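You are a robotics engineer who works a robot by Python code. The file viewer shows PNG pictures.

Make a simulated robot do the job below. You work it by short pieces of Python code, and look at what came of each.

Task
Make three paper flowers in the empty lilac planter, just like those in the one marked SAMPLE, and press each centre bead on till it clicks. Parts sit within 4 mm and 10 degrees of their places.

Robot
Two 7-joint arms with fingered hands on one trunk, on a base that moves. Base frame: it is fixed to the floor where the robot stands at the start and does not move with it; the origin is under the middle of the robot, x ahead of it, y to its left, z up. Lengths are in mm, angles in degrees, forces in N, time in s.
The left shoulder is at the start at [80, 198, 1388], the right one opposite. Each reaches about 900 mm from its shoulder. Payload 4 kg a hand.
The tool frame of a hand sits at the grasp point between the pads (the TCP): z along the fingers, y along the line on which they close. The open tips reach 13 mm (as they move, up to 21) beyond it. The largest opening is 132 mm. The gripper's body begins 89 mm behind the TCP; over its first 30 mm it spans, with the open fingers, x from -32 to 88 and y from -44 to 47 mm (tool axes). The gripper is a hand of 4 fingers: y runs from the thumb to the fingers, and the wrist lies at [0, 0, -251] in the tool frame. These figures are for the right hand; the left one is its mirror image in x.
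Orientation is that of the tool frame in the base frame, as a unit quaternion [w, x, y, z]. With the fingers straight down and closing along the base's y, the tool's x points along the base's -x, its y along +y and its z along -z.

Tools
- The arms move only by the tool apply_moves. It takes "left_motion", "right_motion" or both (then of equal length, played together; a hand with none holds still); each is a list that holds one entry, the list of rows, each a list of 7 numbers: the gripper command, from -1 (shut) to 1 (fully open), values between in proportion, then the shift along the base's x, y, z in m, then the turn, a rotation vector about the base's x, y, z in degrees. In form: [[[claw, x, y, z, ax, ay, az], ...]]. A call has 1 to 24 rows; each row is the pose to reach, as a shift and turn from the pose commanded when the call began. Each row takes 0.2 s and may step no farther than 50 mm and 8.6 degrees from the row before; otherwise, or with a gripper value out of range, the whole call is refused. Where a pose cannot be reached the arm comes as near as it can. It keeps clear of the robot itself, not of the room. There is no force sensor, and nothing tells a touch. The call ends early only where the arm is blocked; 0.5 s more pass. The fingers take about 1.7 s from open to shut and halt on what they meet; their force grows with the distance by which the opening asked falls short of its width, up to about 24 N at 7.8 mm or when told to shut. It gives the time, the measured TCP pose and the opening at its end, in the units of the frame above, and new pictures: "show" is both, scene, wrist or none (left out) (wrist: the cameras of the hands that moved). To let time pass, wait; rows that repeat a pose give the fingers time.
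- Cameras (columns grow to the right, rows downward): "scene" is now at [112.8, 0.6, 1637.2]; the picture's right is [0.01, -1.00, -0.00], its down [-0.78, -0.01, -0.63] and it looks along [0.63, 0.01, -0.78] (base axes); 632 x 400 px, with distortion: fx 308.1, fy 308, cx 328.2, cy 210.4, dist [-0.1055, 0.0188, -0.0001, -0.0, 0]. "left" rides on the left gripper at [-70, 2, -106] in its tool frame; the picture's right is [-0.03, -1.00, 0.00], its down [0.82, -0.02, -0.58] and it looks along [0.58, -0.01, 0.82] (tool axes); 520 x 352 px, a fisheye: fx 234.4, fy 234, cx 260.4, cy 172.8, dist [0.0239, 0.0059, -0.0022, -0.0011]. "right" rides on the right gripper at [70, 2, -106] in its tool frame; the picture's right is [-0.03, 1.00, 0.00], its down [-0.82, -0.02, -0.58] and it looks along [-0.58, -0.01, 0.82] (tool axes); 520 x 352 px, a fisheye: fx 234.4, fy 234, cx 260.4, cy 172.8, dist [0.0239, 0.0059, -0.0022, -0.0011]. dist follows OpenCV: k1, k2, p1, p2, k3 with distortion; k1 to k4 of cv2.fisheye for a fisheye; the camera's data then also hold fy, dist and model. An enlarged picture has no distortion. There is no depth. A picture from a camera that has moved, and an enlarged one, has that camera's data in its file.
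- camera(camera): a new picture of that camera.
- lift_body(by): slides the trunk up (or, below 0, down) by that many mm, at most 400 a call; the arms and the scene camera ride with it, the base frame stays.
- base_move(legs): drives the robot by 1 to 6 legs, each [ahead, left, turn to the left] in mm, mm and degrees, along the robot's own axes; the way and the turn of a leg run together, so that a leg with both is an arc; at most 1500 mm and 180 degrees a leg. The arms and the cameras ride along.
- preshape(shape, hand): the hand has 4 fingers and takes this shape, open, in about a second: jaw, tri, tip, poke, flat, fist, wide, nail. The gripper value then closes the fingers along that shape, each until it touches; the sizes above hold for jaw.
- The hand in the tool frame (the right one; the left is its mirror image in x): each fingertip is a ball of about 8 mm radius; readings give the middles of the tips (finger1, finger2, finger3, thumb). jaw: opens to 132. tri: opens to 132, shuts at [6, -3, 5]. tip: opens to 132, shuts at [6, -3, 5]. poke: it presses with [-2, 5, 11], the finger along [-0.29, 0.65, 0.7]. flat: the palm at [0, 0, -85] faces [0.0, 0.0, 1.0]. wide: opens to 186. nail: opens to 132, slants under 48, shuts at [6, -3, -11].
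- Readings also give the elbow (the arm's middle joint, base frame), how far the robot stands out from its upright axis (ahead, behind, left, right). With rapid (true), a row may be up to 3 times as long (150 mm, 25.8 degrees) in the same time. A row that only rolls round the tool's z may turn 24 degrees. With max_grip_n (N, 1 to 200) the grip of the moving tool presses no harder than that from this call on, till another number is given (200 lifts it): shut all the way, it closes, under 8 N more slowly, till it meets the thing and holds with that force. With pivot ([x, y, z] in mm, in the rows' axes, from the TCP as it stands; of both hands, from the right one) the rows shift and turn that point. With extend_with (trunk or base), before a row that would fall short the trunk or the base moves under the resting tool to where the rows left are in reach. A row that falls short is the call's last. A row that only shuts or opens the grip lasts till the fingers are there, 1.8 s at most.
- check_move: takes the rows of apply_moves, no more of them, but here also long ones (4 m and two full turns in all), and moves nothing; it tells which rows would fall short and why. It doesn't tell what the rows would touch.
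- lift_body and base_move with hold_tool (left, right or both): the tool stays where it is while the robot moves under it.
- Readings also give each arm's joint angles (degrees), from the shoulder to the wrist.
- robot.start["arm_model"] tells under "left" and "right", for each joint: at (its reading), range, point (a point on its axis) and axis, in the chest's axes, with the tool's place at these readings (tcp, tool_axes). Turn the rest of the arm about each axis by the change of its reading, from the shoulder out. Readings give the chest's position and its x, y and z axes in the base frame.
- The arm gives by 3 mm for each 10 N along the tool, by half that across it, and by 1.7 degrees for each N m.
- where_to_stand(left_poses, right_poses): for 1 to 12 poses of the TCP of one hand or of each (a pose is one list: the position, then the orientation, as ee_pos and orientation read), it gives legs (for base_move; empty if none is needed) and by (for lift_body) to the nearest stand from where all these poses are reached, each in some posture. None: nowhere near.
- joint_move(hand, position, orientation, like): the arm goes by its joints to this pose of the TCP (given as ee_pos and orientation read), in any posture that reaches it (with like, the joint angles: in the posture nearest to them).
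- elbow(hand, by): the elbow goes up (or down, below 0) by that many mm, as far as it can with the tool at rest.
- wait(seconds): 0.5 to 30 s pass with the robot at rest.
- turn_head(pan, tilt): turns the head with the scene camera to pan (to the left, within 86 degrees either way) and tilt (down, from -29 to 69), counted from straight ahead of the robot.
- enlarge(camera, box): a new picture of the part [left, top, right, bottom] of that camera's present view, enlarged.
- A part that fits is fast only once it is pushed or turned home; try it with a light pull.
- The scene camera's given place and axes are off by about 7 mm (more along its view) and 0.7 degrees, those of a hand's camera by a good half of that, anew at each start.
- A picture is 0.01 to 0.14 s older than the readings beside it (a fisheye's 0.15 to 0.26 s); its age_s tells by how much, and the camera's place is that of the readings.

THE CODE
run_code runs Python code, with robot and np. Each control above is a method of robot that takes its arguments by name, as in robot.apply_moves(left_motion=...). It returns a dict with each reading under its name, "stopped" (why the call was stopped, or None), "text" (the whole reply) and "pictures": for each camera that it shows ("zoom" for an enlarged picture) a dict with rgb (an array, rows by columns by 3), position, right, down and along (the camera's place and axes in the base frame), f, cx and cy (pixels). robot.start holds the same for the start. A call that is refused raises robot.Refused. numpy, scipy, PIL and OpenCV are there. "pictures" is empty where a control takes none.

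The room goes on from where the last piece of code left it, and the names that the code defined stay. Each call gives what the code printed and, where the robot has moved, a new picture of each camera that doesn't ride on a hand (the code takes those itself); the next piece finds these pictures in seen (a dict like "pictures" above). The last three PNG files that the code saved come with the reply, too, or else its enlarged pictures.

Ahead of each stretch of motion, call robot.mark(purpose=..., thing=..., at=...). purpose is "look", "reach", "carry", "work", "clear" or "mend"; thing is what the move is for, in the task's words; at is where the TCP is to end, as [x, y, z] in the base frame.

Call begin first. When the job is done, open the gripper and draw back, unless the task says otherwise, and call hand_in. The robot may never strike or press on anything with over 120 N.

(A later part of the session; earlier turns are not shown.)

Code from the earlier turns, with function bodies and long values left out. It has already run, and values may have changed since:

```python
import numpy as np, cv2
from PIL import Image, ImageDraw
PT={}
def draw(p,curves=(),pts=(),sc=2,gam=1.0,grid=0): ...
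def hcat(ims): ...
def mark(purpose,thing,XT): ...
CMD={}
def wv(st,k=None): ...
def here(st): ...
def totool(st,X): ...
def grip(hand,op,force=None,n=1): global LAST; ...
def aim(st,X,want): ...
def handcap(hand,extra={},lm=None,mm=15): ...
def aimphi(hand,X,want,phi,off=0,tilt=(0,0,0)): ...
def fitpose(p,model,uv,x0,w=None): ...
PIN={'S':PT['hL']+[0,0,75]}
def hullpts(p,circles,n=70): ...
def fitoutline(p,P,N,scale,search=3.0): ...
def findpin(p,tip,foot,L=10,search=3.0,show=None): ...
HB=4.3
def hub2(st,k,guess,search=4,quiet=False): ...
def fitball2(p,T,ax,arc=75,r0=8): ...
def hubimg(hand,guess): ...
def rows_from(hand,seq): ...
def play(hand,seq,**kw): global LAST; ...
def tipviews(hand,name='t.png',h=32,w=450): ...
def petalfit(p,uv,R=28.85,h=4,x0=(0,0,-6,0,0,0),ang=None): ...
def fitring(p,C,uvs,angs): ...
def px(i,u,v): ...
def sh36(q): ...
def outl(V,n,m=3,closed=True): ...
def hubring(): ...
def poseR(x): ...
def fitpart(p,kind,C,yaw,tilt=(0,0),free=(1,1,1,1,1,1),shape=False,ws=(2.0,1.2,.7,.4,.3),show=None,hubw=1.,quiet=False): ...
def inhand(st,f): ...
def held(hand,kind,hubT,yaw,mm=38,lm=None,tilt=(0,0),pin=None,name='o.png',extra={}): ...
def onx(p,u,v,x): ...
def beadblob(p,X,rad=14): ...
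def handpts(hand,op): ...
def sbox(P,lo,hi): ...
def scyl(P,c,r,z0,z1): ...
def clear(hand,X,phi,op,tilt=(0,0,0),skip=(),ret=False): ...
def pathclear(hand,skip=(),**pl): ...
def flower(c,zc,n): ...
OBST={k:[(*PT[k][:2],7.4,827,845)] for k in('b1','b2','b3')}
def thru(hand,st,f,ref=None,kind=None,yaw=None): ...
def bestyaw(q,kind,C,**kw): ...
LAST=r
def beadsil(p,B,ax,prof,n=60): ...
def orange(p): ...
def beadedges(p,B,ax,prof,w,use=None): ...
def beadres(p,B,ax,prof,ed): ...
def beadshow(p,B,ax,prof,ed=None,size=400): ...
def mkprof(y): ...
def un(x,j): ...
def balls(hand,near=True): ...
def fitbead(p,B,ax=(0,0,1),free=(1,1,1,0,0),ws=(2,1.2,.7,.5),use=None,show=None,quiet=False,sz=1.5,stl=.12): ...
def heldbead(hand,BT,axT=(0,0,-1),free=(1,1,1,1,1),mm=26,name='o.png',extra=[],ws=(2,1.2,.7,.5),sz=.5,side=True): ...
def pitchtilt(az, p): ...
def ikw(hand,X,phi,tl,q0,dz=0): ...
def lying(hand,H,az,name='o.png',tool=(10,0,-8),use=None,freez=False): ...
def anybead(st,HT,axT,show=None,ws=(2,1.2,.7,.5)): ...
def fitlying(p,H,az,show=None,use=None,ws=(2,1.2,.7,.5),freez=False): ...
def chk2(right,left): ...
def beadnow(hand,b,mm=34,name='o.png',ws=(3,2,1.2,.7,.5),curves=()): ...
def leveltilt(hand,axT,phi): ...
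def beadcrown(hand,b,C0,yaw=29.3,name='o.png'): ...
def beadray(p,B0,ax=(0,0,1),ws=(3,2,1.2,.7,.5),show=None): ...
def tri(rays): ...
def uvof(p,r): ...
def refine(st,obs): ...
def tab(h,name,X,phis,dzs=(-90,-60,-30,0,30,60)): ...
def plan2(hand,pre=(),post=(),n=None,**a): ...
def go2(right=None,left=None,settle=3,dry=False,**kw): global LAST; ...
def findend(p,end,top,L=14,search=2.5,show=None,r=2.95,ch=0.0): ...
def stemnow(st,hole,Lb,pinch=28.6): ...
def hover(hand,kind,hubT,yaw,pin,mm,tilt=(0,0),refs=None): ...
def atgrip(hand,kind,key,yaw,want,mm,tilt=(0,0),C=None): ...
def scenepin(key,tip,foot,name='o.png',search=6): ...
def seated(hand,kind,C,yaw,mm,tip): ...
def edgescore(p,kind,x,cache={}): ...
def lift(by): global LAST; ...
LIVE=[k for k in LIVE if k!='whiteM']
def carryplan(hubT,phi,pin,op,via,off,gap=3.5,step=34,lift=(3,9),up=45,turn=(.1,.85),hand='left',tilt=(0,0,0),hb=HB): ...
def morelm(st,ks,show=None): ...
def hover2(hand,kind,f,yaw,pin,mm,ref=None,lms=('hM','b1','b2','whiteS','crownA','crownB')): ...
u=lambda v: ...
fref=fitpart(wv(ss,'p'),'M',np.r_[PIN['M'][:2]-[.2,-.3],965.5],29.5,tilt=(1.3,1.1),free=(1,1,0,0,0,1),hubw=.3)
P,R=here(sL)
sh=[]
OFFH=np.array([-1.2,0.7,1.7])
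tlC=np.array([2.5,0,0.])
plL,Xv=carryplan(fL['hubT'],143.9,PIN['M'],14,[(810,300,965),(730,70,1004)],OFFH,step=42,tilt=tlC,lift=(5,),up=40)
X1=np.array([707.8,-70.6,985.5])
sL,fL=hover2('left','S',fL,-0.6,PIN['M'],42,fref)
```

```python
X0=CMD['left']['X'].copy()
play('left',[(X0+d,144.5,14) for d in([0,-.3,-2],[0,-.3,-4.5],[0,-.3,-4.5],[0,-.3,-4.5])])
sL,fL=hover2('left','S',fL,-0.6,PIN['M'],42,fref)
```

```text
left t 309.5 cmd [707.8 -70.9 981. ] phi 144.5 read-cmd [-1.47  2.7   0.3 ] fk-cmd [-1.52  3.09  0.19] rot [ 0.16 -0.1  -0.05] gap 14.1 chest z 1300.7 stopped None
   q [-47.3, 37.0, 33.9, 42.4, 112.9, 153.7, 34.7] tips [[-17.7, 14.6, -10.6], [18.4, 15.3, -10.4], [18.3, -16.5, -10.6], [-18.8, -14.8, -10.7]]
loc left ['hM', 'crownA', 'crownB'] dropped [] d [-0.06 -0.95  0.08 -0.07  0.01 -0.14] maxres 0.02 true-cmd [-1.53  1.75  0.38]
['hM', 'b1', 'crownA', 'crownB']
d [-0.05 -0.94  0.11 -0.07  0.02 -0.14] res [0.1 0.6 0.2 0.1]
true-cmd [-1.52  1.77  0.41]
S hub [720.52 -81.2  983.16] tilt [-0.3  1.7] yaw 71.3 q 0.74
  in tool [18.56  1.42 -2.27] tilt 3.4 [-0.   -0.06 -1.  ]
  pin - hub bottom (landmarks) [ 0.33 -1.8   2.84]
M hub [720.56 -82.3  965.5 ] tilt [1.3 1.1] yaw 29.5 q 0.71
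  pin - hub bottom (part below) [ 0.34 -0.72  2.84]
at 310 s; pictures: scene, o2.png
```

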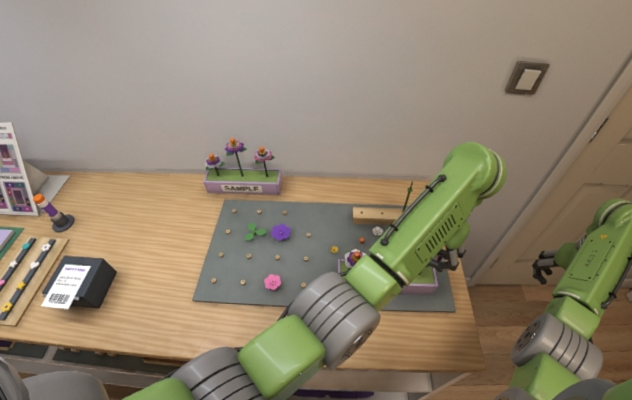

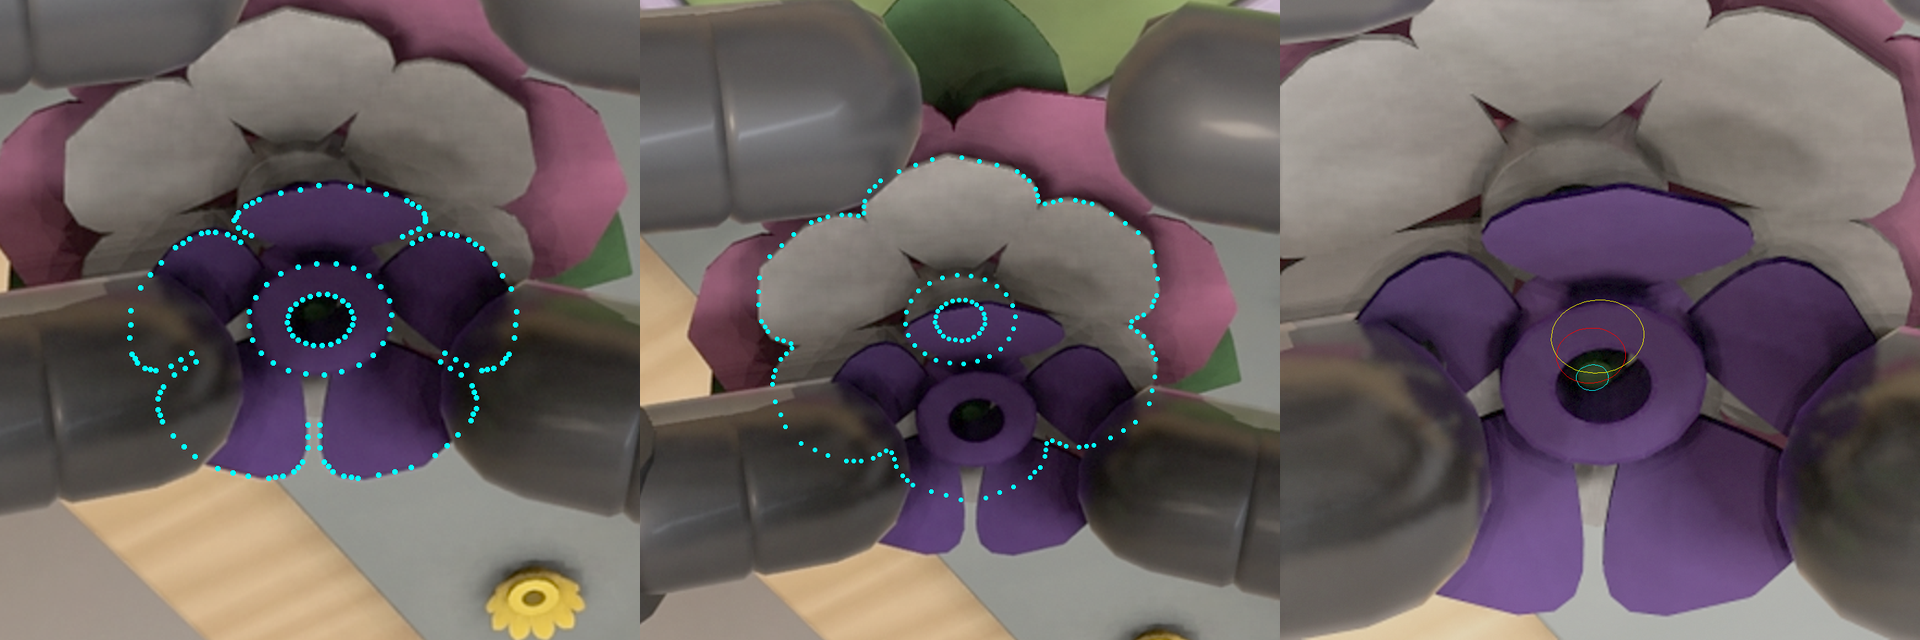

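```python
X0=CMD['left']['X'].copy()
seq=[(X0+d,144.5,14) for d in([0,-.4,-4],[0,-.8,-8.5],[0,-.8,-11.8])]
mark('carry','purple small petal',seq[-1][0]); play('left',seq+[(seq[-1][0],144.5,35)],max_grip_n=4)
st,f=seated('left','S',[720.4,-82.5,970],-.6,32,PIN['M'])
OBST['flM']=flower((720.4,-82.5),952,4)
for key in('b1','b2'):
  for h,sg in(('left',-1),('right',1)):
    for pair,x in(('near',18*sg),('far',-18*sg)):
        res=[]
        for ph in range(-60 if h=='left' else 70,(300 if h=='left' else 411),10):
            X=aimphi(h,PT[key],(x,0,1),ph); c=clear(h,X,ph,24,skip=[key],ret=True)[0]; res.append((c[0],ph,c[1]))
        print(key,h,pair,[r for r in res if r[0]>7])
```

```text
left t 311.1 cmd [707.8 -71.7 969.2] phi 144.5 read-cmd [-0.69  2.27  0.5 ] fk-cmd [-1.86  2.24  0.97] rot [ 0.16 -0.1  -0.15] gap 34.0 chest z 1300.7 stopped None
   q [-47.4, 37.3, 31.1, 44.1, 114.9, 151.5, 36.8] tips [[-18.0, 25.2, -10.2], [18.2, 25.3, -11.1], [18.4, -26.0, -11.5], [-18.0, -26.2, -11.3]]
loc left ['hM', 'crownA', 'crownB'] dropped [] d [-0.78 -0.71  0.14 -0.06  0.01 -0.08] maxres 0.01 true-cmd [-1.47  1.56  0.64]
S hub [721.77 -81.08 969.92] tilt [0.6 1.6] yaw 71.7 q 0.94
  in tool [18.92 -0.13 -0.54] tilt 2.6 [ 0.   -0.04 -1.  ]
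b1 left near [(9.8, -60, 'planter'), (10.4, -50, 'planter'), (13.0, -40, 'planter'), (14.2, -30, 'crownA'), (9.8, -20, 'b2'), (7.2, 270, 'rack'), (7.9, 280, 'rack'), (9.8, 290, 'rack')]
b1 left far [(7.2, 90, 'rack'), (7.9, 100, 'rack'), (9.8, 110, 'rack'), (9.8, 120, 'planter'), (10.4, 130, 'planter')]
b1 right near [(7.2, 270, 'rack'), (7.9, 280, 'rack'), (9.8, 290, 'rack'), (9.8, 300, 'planter'), (10.4, 310, 'planter'), (13.0, 320, 'planter'), (14.2, 330, 'crownA'), (9.8, 340, 'b2')]
b1 right far [(7.2, 90, 'rack'), (7.9, 100, 'rack'), (9.8, 110, 'rack'), (9.8, 120, 'planter'), (10.4, 130, 'planter')]
b2 left near [(9.6, 20, 'b1'), (15.8, 30, 'b1'), (12.7, 40, 'planter'), (10.3, 50, 'whiteS')]
b2 left far []
b2 right near [(9.6, 380, 'b1'), (15.8, 390, 'b1'), (12.7, 400, 'planter'), (10.3, 410, 'whiteS')]
b2 right far []
at 311 s; pictures: scene, o2.png
```

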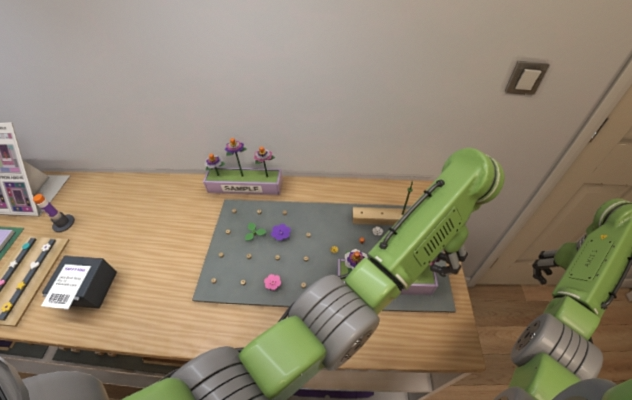

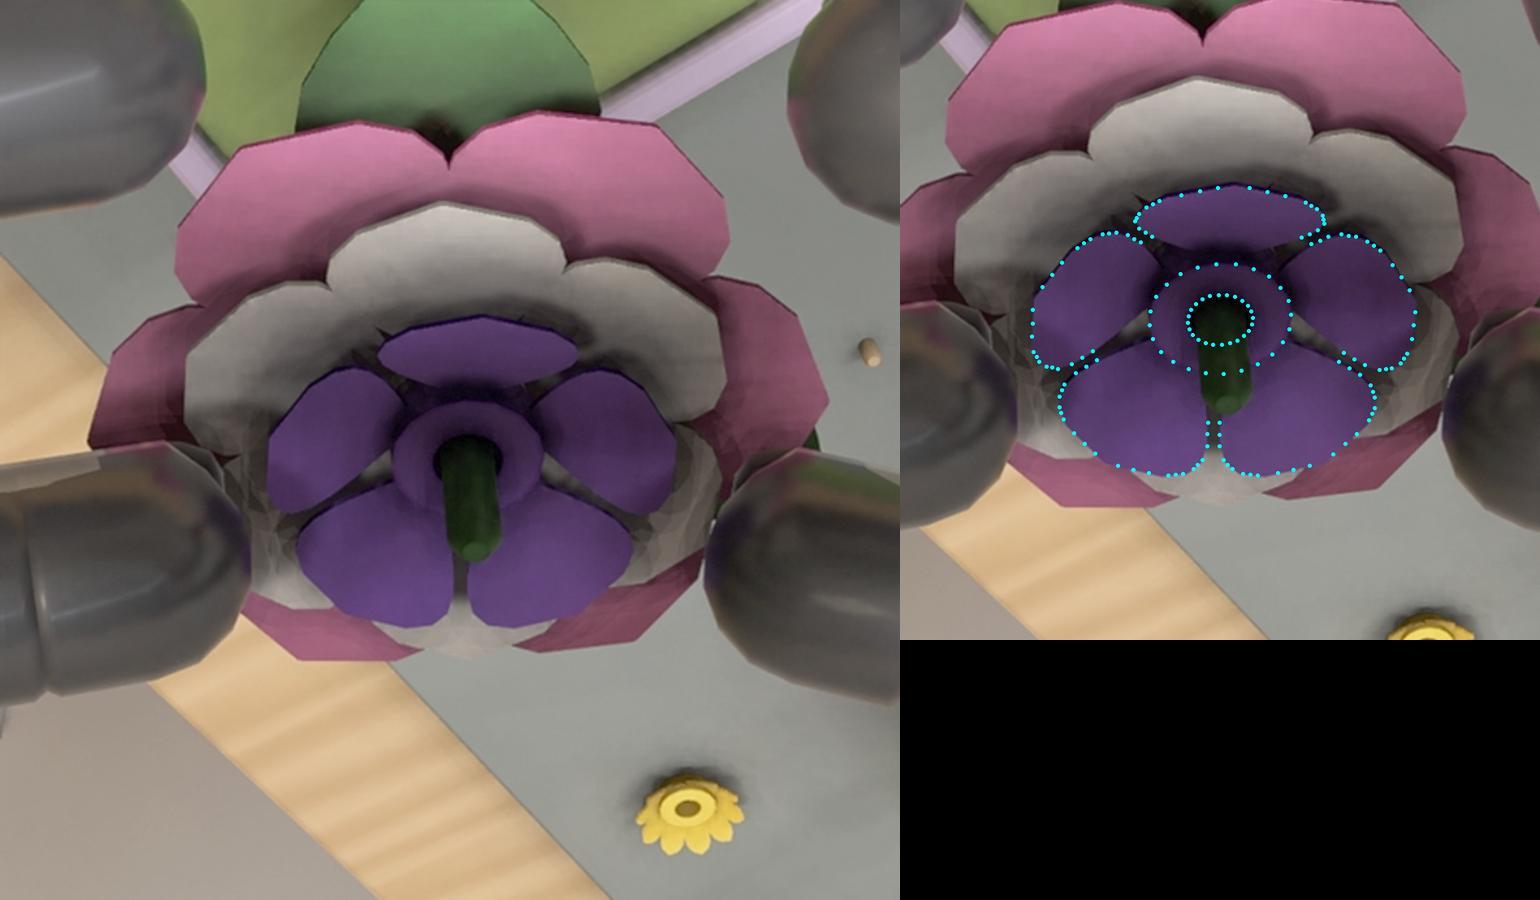

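```python
qR=LAST['right_joint angles']; qL=LAST['left_joint angles']
for ph in(91.5,127.5,163.5,199.5):
    for x in(18,-18):
        X=aimphi('right',PT['crownB'],(x,0,-2.4),ph); Xf=aimphi('right',[721.5,-81,989],(x,0,-2.4),ph+10)
        print(ph,x,X.round(),clear('right',X,ph,26,skip=['crownB'],ret=True)[:2],ikw('right',X,ph,(0,0,0),qR,-59),ikw('right',Xf,ph+10,(0,0,0),qR,-59))
X=aimphi('left',PT['b1'],(18,0,1),115); print(X,clear('left',X,115,22,skip=['b1'],ret=True)[:4],ikw('left',X,115,(0,0,0),qL,-59))
```

```text
91.5 18 [ 917. -164.  829.] [(3.5, 'stemL', 'body'), (45.4, 'rack', 'finger')] ([10, 60, -2, 24, 150, 98, 139], 0.0) ([6, -18, 92, 44, 107, 162, 91], 0.0)
91.5 -18 [ 916. -128.  829.] [(-2.3, 'stemL', 'body'), (9.4, 'rack', 'finger')] ([7, 55, 3, 27, 148, 102, 141], 0.0) ([1, -21, 93, 46, 107, 162, 96], 1.8)
127.5 18 [ 928. -161.  829.] [(18.6, 'stemL', 'body'), (18.9, 'rack', 'finger')] ([10, 70, -12, 19, 153, 91, 107], 4.3) ([5, -15, 90, 43, 107, 162, 56], 0.0)
127.5 -18 [ 906. -132.  829.] [(-9.1, 'rack', 'finger'), (0.9, 'stemL', 'body')] ([8, 47, 10, 30, 146, 106, 102], 0.0) ([2, -24, 93, 49, 107, 162, 60], 6.1)
163.5 18 [ 934. -152.  829.] [(0.5, 'rack', 'finger'), (10.9, 'stemL', 'finger')] ([9, 70, -12, 19, 153, 91, 72], 7.9) ([3, -15, 92, 38, 113, 156, 27], 0.0)
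163.5 -18 [ 899. -141.  829.] [(-1.2, 'rack', 'finger'), (10.9, 'stemL', 'finger')] ([9, 44, 14, 30, 146, 108, 65], 0.0) ([3, -25, 93, 51, 107, 162, 22], 7.9)
199.5 18 [ 934. -140.  829.] [(-8.3, 'rack', 'finger'), (0.6, 'stemL', 'finger')] ([8, 70, -12, 19, 153, 91, 37], 6.6) ([2, -16, 93, 39, 113, 156, -8], 0.0)
199.5 -18 [ 900. -152.  829.] [(1.5, 'rack', 'finger'), (19.4, 'stemL', 'finger')] ([10, 45, 15, 28, 146, 106, 28], 0.0) ([5, -25, 93, 50, 107, 162, -16], 6.8)
[831.08  70.16 828.3 ] [(10.8, 'planter', 'finger'), (11.8, 'rack', 'finger'), (16.7, 'flS', 'body'), (28.4, 'crownA', 'finger')] ([-28, 44, 11, 36, 144, 111, 16], 0.0)
at 311 s; pictures: none, as the robot has not moved
```

```python
tlB=np.array([0,-2.,0]); OFFR=np.array([0.4,-1.5,-1.0])
XRg=aimphi('right',PT['crownB'],(18,0,-2.4),127.5,OFFR,tlB); XRh=XRg+[0,0,9]
XLg=aimphi('left',PT['b1'],(18,0,1),115,np.array([-1.6,0.8,1.5])); XLh=XLg+[0,0,20]
X0=CMD['left']['X'].copy()
plL=dict(pre=[(X0+[0,0,7],35),(X0+[0,0,20],35)],wps=[X0+[0,0,42],np.array([815,45,1010.]),XLh+[0,0,70],XLh+[0,0,5]],post=[(XLh+[0,0,1],24),(XLh,24)],phi=115,tilt=(0,0,0),op=24,step=42,rad=35,turn=(.1,.6),opspan=(.2,.6))
plR=dict(wps=[np.array([830,-300,915.]),XRh+[0,-12,55],XRh+[0,0,5]],post=[(XRh+[0,0,1],28),(XRh,28)],phi=127.5,tilt=tlB,op=28,step=42,rad=35)
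nop=lambda pl:{k:v for k,v in pl.items() if k not in('pre','post')}
pathclear('left',**nop(plL)); pathclear('right',**nop(plR)); go2(left=plL,right=plR,dry=True)
```

```text
10 rows; [(7.0, 'flM', 'finger', [708.0, -72.0, 975.0]), (9.3, 'flS', 'finger', [833.0, 69.0, 868.0]), (14.1, 'b1', 'finger', [833.0, 69.0, 852.0]), (17.9, 'planter', 'finger', [833.0, 69.0, 852.0])]
11 rows; [(15.7, 'crownB', 'finger', [927.0, -159.0, 845.0]), (20.3, 'rack', 'finger', [927.0, -159.0, 845.0]), (24.1, 'stemL', 'body', [927.0, -159.0, 845.0]), (92.2, 'flM', 'body', [927.0, -159.0, 845.0])]
14 rows every row is in reach
left
at 311 s; pictures: scene
```

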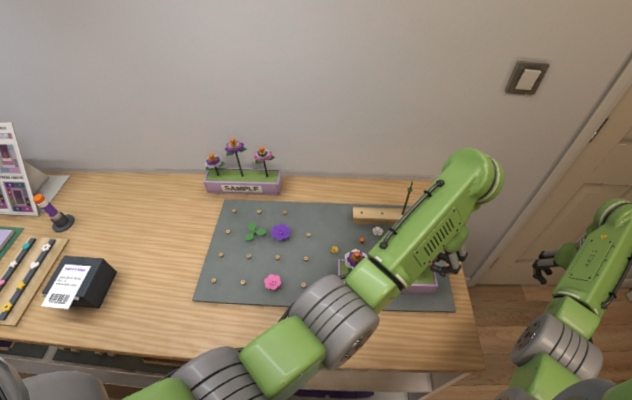

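```python
mark('reach','yellow crown (right hand) and centre bead (left hand)',XRg); go2(left=plL,right=plR,settle=3)
sR,fR=atgrip('right','C','crownB',19.5,(18,0,7),24); Image.open('o2.png').save('o3.png')
sL=handcap('left',{'big':(18,0,14,30),'bead':(18,0,12,16)},lm=LIVE); morelm(sL,['whiteS','crownA','hM','b2']); P,R=here(sL); sh=[]
bb=anybead(sL,R.T@(PT['b1']+[0,0,12]-P),R.T@[0,0,1.],sh,ws=(2,1.2,.7,.5)); print('known foot in tool',totool(sL,PT['b1']).round(2))
hcat([draw(wv(sL,'big'),sc=2,gam=.7).resize((800,800))]+sh).save('o2.png')
Xp,ss=scenepin('M',PIN['M'],PT['hR'])
```

```text
right t 315.3 cmd [ 927.23 -159.27  839.81] phi 127.5 read-cmd [ 0.52 -3.07 -2.31] fk-cmd [-0.1  -4.03  1.19] rot [0.08 0.04 0.09] gap 26.1 chest z 1304.7 stopped None
   q [10.4, 57.2, -0.8, 29.7, 149.1, 100.9, 101.8] tips [[18.3, 22.6, -10.5], [-18.3, 20.6, -9.8], [-17.5, -20.9, -9.7], [19.3, -22.1, -9.0]]
left t 315.3 cmd [832.68  69.36 846.8 ] phi 115 read-cmd [-1.39  2.33  0.7 ] fk-cmd [-2.34  1.26  1.94] rot [ 0.21 -0.09 -0.1 ] gap 23.5 chest z 1304.7 stopped None
   q [-27.9, 38.8, 22.5, 31.1, 142.8, 112.6, 14.8] tips [[-18.2, 20.6, -11.5], [18.0, 20.3, -11.0], [17.7, -19.0, -11.1], [-18.2, -20.4, -11.6]]
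loc: no landmarks
C hub [ 917.77 -146.52  831.78] tilt [0.2 0.2] yaw 19.4 q 1.0
  in tool [18.73  1.57  5.39] tilt 2.2 [-0.02  0.03 -1.  ]
loc left ['hM', 'crownA', 'whiteS', 'crownB'] dropped [] d [-0.23 -1.    0.15  0.   -0.06 -0.1 ] maxres 0.04 true-cmd [-1.62  1.33  0.85]
['whiteS', 'crownA', 'hM', 'b2']
d [-0.24 -0.98  0.14 -0.   -0.07 -0.08] res [0.3 0.  0.1 0.6]
true-cmd [-1.63  1.35  0.84]
  tool: head [18.98  0.12  8.59] bottom [19.01  0.15 20.59] axis [-0. -0. -1.] n 40 rms 0.03
known foot in tool [18.54  0.23 20.32]
loc scene ['hM', 'crownB', 'whiteS', 'leafA', 'purpL'] dropped [] d [ 0.43  0.24 -0.01 -0.01 -0.    0.  ] maxres 0.05
pin [720.79 -82.87 981.7 ] q 0.91 dr 0.01
at 315 s; pictures: scene, o3.png, o2.png, o.png
```

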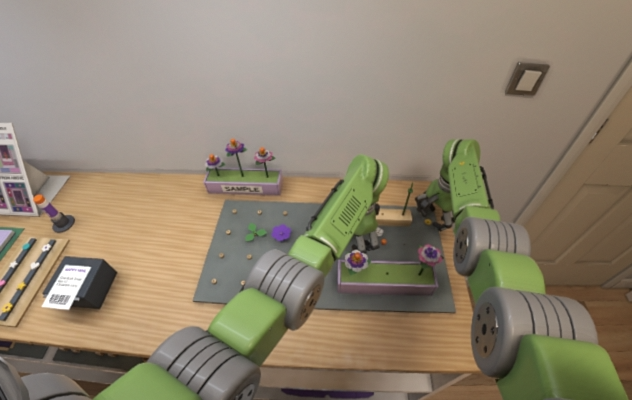

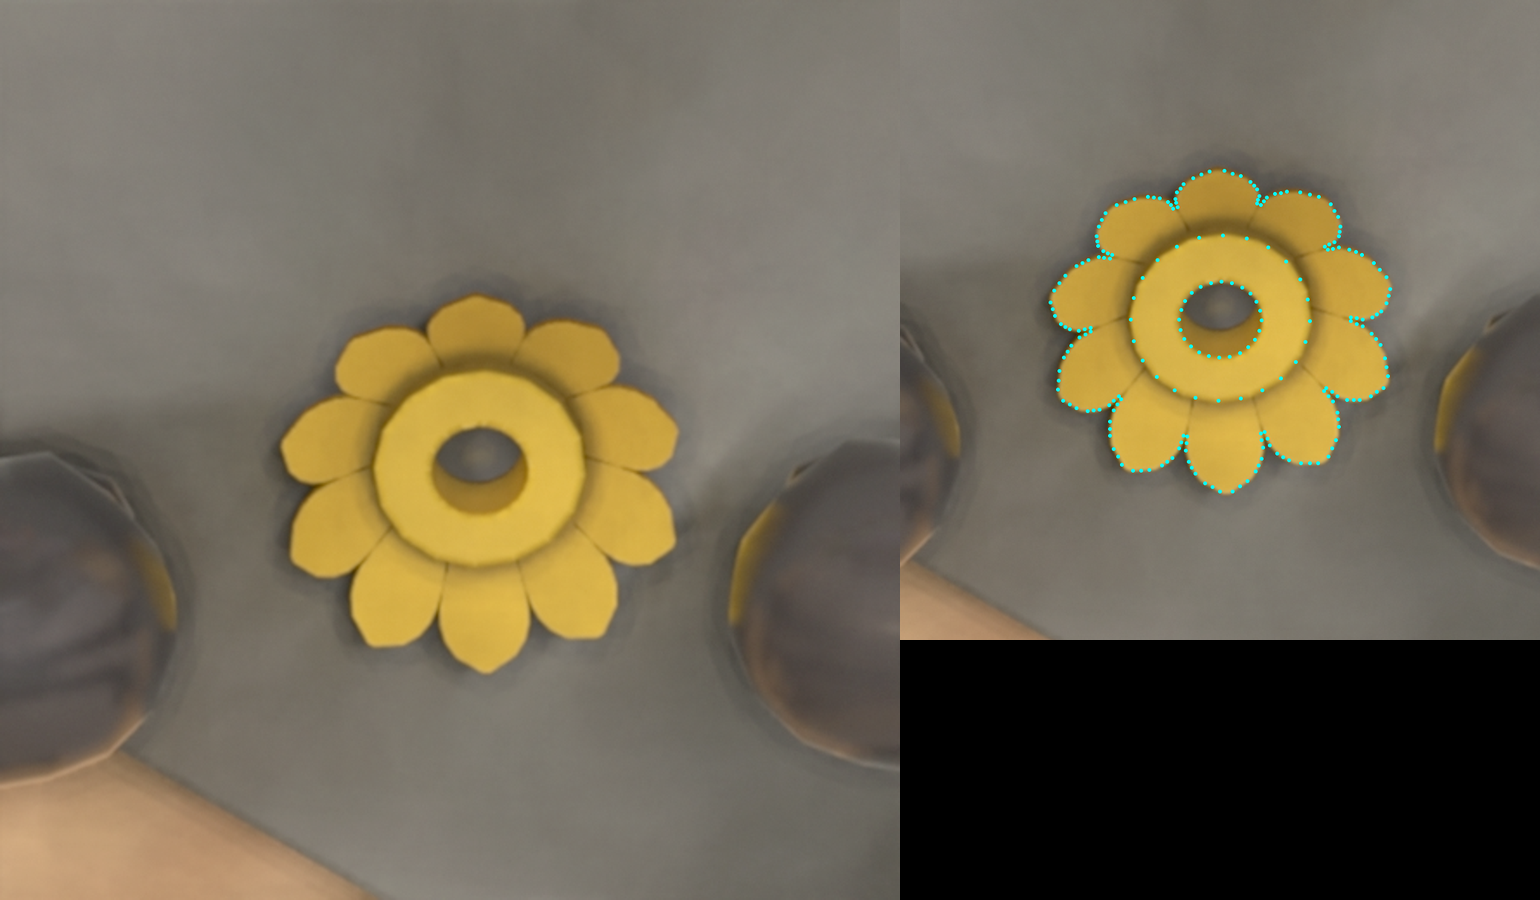

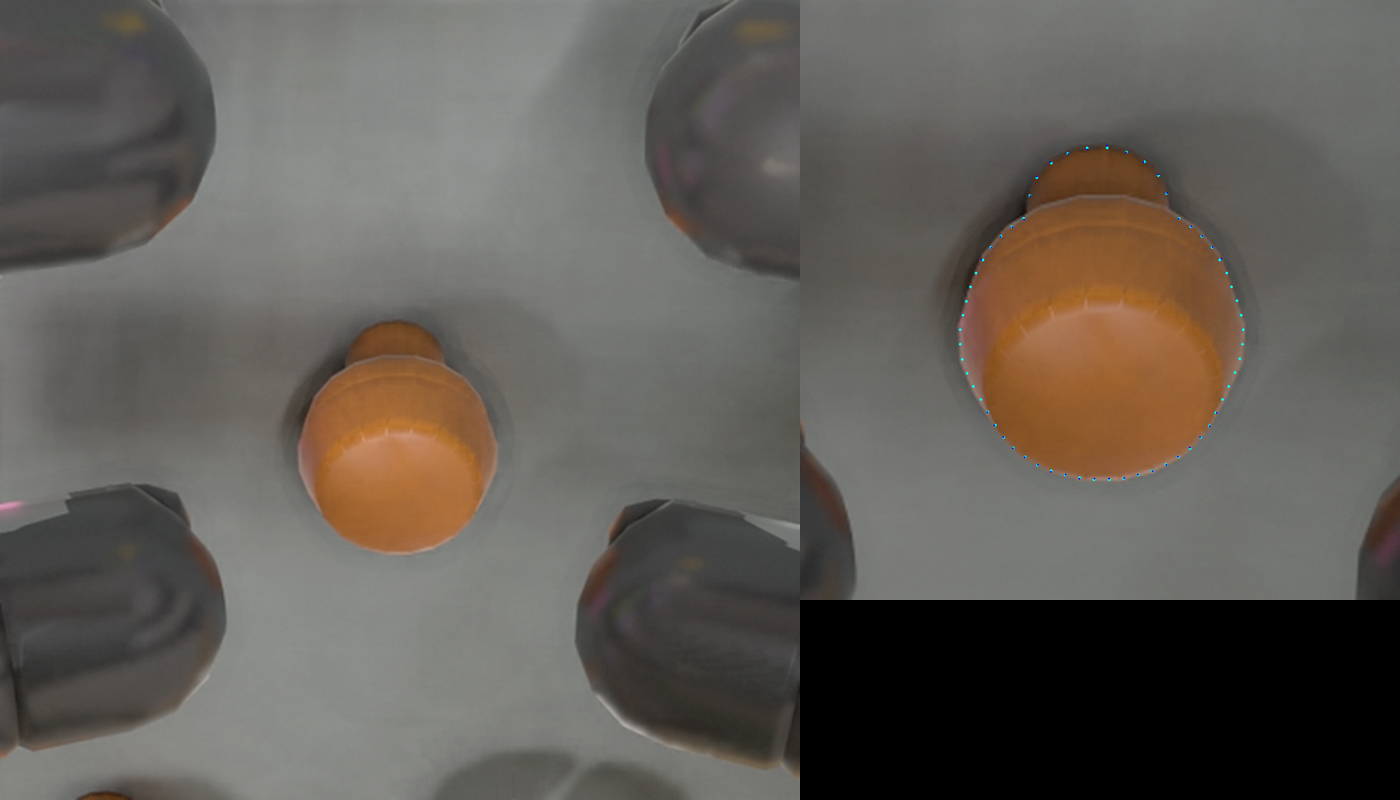

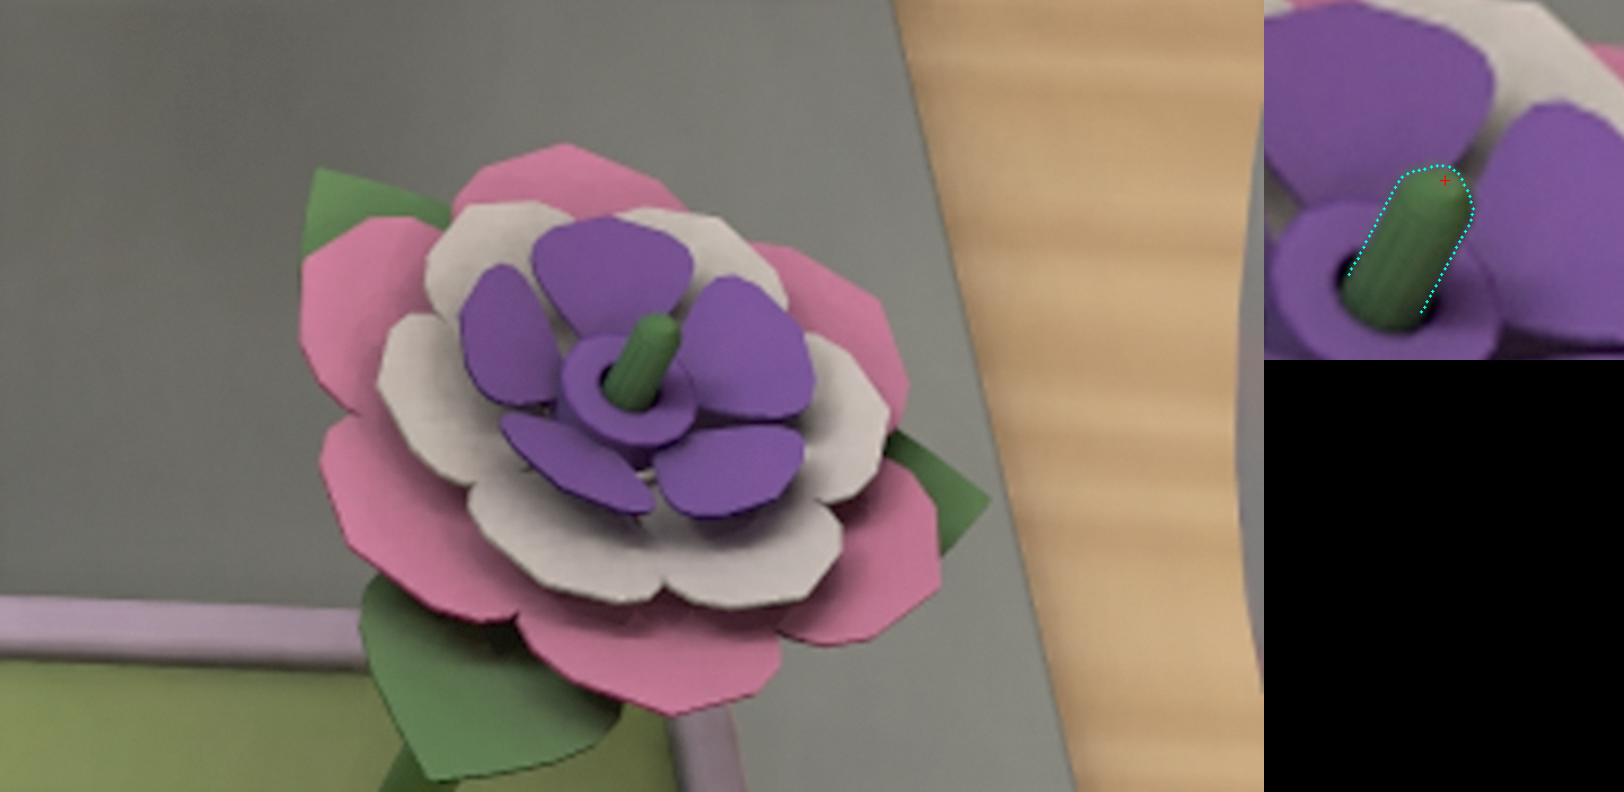

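```python
PIN['M']=Xp.copy(); fref=fitpart(wv(ss,'p'),'S',np.r_[PIN['M'][:2]-[.2,-.3],970],-.3,tilt=(1.3,1.1),free=(1,1,0,0,0,1),hubw=.3); fref['kind']='S'
XR1=CMD['right']['X']+[1.1,0.3,-7.8]; XL1=CMD['left']['X']+[0.3,-0.5,-19.6]
go2(right=dict(wps=[XR1]),left=dict(wps=[XL1],step=8),settle=3)
sR,fR=atgrip('right','C','crownB',19.5,(18,0,-2),24); Image.open('o2.png').save('o3.png')
sL=handcap('left',{'big':(18,0,-5,30),'bead':(18,0,-8,16)},lm=LIVE); P,R=here(sL); sh=[]
bb=anybead(sL,np.array([18,0,-11.]),R.T@[0,0,1.],sh,ws=(2,1.2,.7,.5)); print('known foot in tool',totool(sL,PT['b1']).round(2))
hcat([draw(wv(sL,'big'),sc=2,gam=.7).resize((800,800))]+sh).save('o2.png')
```

```text
S hub [721.55 -83.14 970.  ] tilt [1.3 1.1] yaw 71.9 q 0.89
right t 316.7 cmd [ 928.33 -158.97  832.01] phi 127.5 read-cmd [ 0.74 -1.83 -1.01] fk-cmd [-0.12 -3.45  0.62] rot [0.08 0.04 0.09] gap 26.1 chest z 1304.7 stopped None
   q [10.3, 60.2, -3.8, 26.7, 150.8, 97.0, 103.6] tips [[18.3, 22.6, -10.5], [-18.3, 20.6, -9.8], [-17.5, -20.9, -9.7], [19.3, -22.1, -9.0]]
left t 316.7 cmd [832.98  68.86 827.2 ] phi 115 read-cmd [-1.02  1.26  0.6 ] fk-cmd [-0.26  0.78  3.02] rot [ 0.16 -0.2  -0.1 ] gap 23.5 chest z 1304.7 stopped None
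   q [-27.9, 41.4, 17.9, 29.8, 145.2, 107.8, 17.2] tips [[-18.2, 20.6, -11.5], [18.0, 20.3, -11.0], [17.7, -19.0, -11.1], [-18.2, -20.4, -11.6]]
loc: no landmarks
C hub [ 917.22 -145.6   831.43] tilt [0.1 0.3] yaw 19.3 q 1.0
  in tool [19.27 -0.11 -0.82] tilt 2.3 [-0.03  0.03 -1.  ]
loc left ['hM', 'crownA', 'whiteS'] dropped [] d [ 0.02  0.28  0.87 -0.01 -0.01 -0.08] maxres 0.02 true-cmd [-1.    1.54  1.47]
  tool: head [ 18.41   0.76 -10.28] bottom [18.49  0.79  1.72] axis [-0.01 -0.   -1.  ] n 40 rms 0.03
known foot in tool [17.84  0.87  1.36]
at 317 s; pictures: scene, o3.png, o2.png
```

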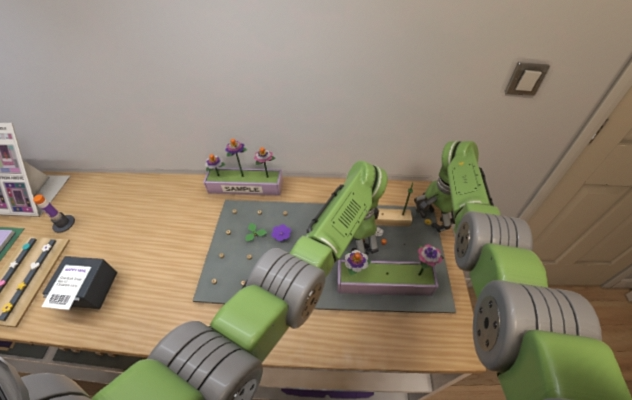

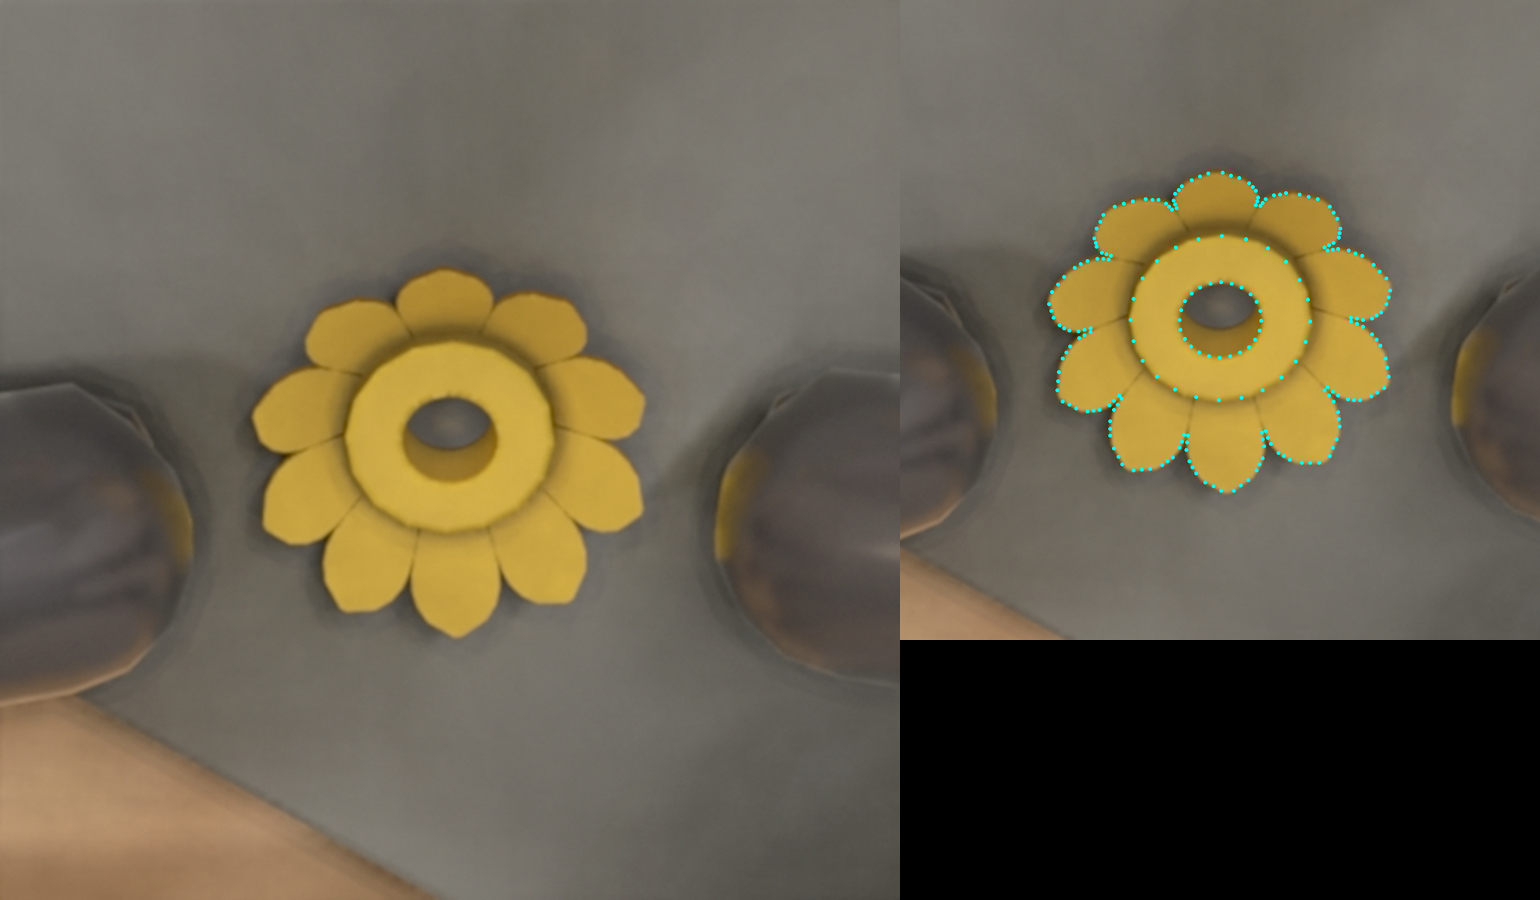

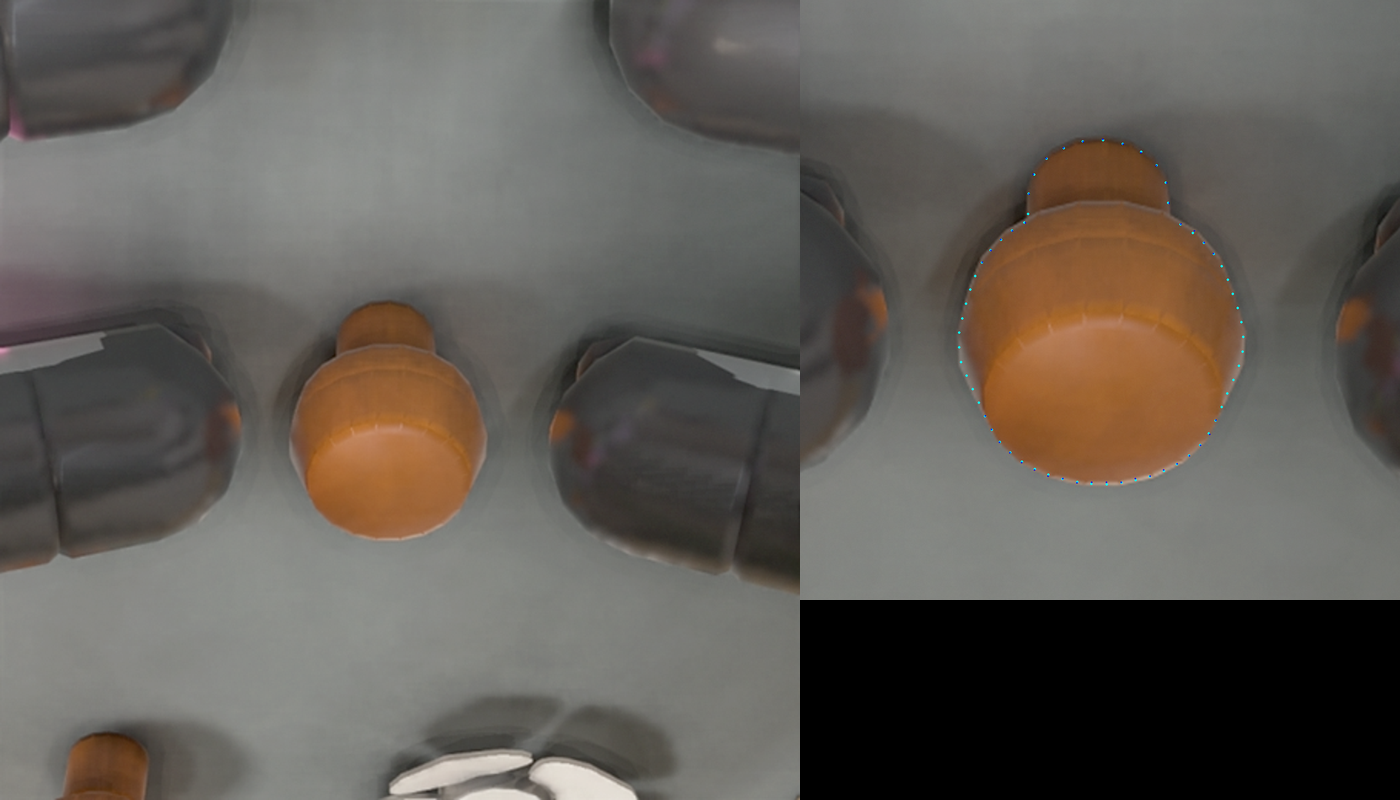

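```python
XR1=CMD['right']['X']+[-.3,.4,-1.7]
mark('reach','yellow crown',XR1); play('right',[(XR1,127.5,24),(XR1,127.5,24),(XR1,127.5,8)],max_grip_n=3)
mark('reach','centre bead',CMD['left']['X']); grip('left',0,5)
sR,fR=atgrip('right','C','crownB',19.5,(18,0,-2),24); Image.open('o2.png').save('o3.png')
sL=handcap('left',{'big':(18,0,-5,30),'bead':(18,0,-8,16)},lm=LIVE); P,R=here(sL); sh=[]
bb=anybead(sL,np.array([18,0,-11.]),R.T@[0,0,1.],sh,ws=(2,1.2,.7,.5))
hcat([draw(wv(sL,'big'),sc=2,gam=.7).resize((800,800))]+sh).save('o2.png')
```

```text
right t 318.3 cmd [ 928.03 -158.57  830.31] phi 127.5 read-cmd [ 0.52 -2.6  -0.61] fk-cmd [ 0.09 -3.5   1.96] rot [0.08 0.04 0.09] gap 12.0 chest z 1304.7 stopped None
   q [10.3, 60.4, -4.0, 26.5, 151.0, 96.7, 103.7] tips [[17.6, 14.9, -11.2], [-17.4, 10.5, -12.1], [-18.3, -10.2, -12.4], [18.8, -15.1, -11.3]]
left t 320.2 cmd [832.98  68.86 827.2 ] phi 115 read-cmd [-1.37  1.37  0.5 ] fk-cmd [-0.5   0.87  3.2 ] rot [ 0.16 -0.2  -0.1 ] gap 4.1 chest z 1304.7 stopped None
   q [-27.9, 41.4, 17.9, 29.8, 145.2, 107.8, 17.2] tips [[-18.4, 5.4, -12.6], [18.2, 13.8, -11.0], [17.8, -12.5, -11.8], [-17.6, -8.0, -11.6]]
loc: no landmarks
C hub [ 917.04 -146.1   830.78] tilt [ 1.6 -0.5] yaw 21.4 q 0.88
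  in tool [18.81  0.15 -1.46] tilt 2.1 [-0.04  0.   -1.  ]
loc left ['hM', 'crownA', 'whiteS'] dropped [] d [ 0.69 -0.15  0.86 -0.01 -0.02 -0.08] maxres 0.02 true-cmd [-0.68  1.21  1.36]
  tool: head [ 17.68   0.33 -12.14] bottom [17.83  0.56 -0.14] axis [-0.01 -0.02 -1.  ] n 41 rms 0.03
at 320 s; pictures: scene, o3.png, o2.png
```

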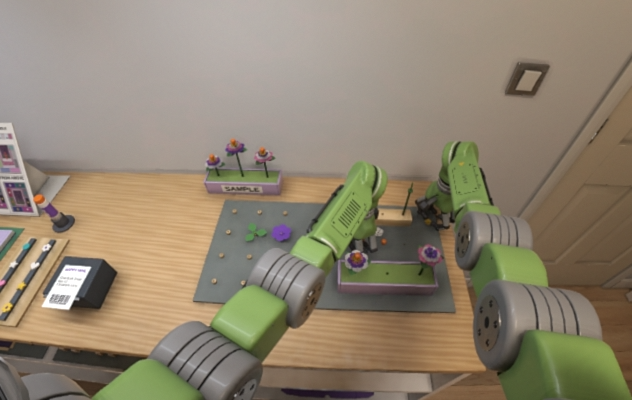

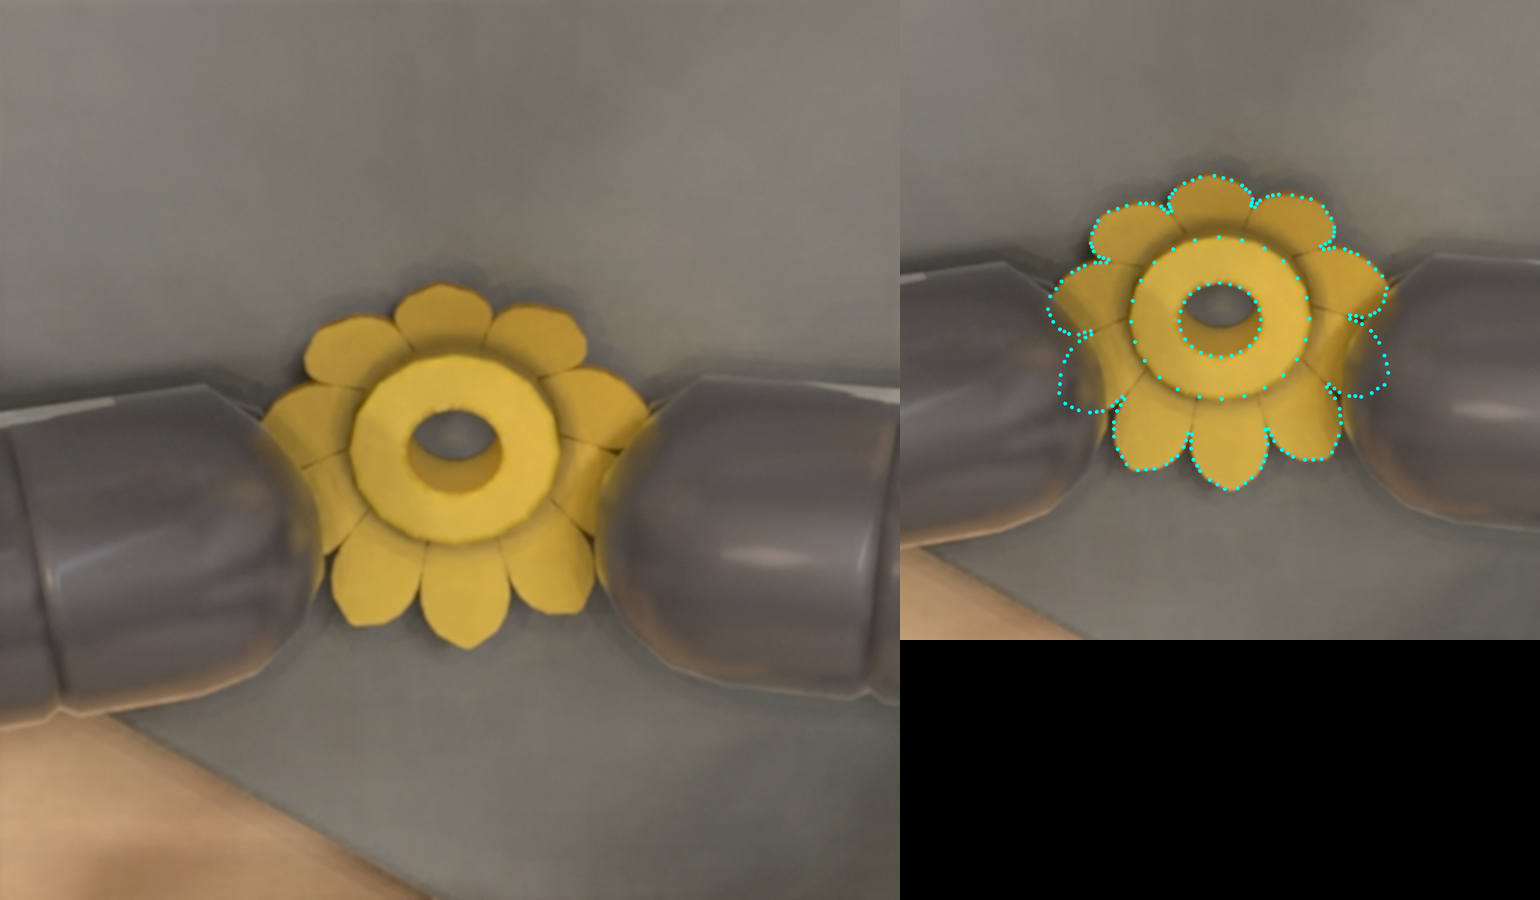

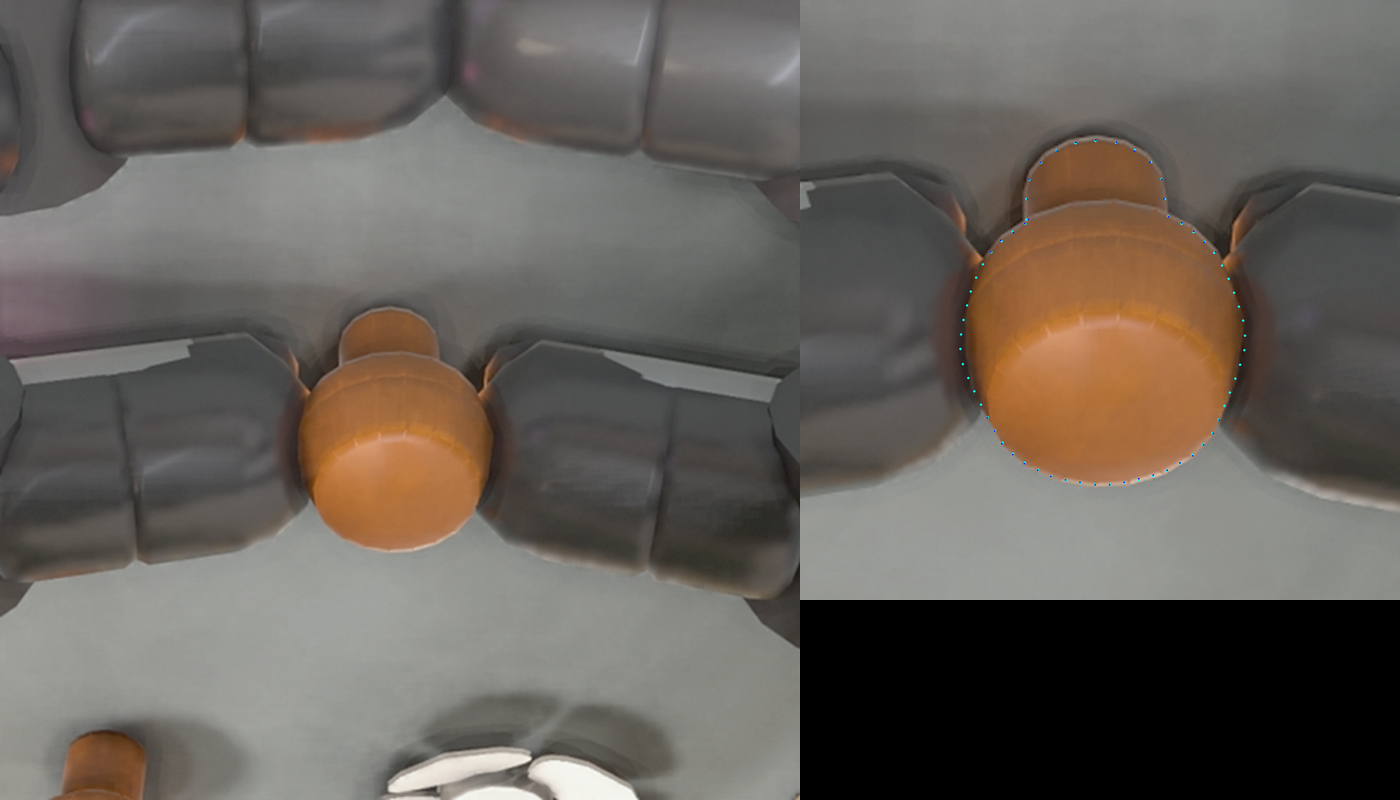

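```python
X0=CMD['right']['X'].copy(); mark('carry','yellow crown',[734,-95,986])
play('right',[(X0+[0,0,d],127.5,8) for d in(2.5,6,8,8)])
def inhandfit(hand,kind,hubT,yaw,mm,axT=(0,0,-1.)):
    st=handcap(hand,{'big':(*hubT,mm)},lm=LIVE); P,R=here(st); sh=[]; ax=R@np.array(axT)
    f=fitpart(wv(st,'big'),kind,P+R@np.array(hubT),yaw,tilt=np.degrees([-ax[1],ax[0]]),show=sh); f['hubT']=inhand(st,f); f['axT']=R.T@f['R'][:,2]
    hcat([draw(wv(st,'big'),sc=2,gam=.7).resize((800,800),Image.LANCZOS)]+sh).save('o2.png'); return st,f
LIVE=[k for k in LIVE if k!='crownB']; OBST.pop('crownB',None)
sR,fR=inhandfit('right','C',fR['hubT'],21.4,24)
```

```text
right t 321.2 cmd [ 928.03 -158.57  838.31] phi 127.5 read-cmd [ 0.73 -2.95 -0.51] fk-cmd [-0.8  -3.9   0.65] rot [0.08 0.04 0.09] gap 11.2 chest z 1304.7 stopped None
   q [10.3, 57.9, -1.5, 29.0, 149.4, 100.1, 102.3] tips [[17.6, 14.9, -11.2], [-17.4, 10.5, -12.1], [-18.3, -10.2, -12.4], [18.8, -15.1, -11.3]]
loc: no landmarks
C hub [ 917.31 -146.42  838.88] tilt [ 3.5 -0.2] yaw 21.3 q 0.86
  in tool [18.93  0.16 -1.46] tilt 3.8 [-0.07 -0.01 -1.  ]
at 321 s; pictures: scene, o2.png
```

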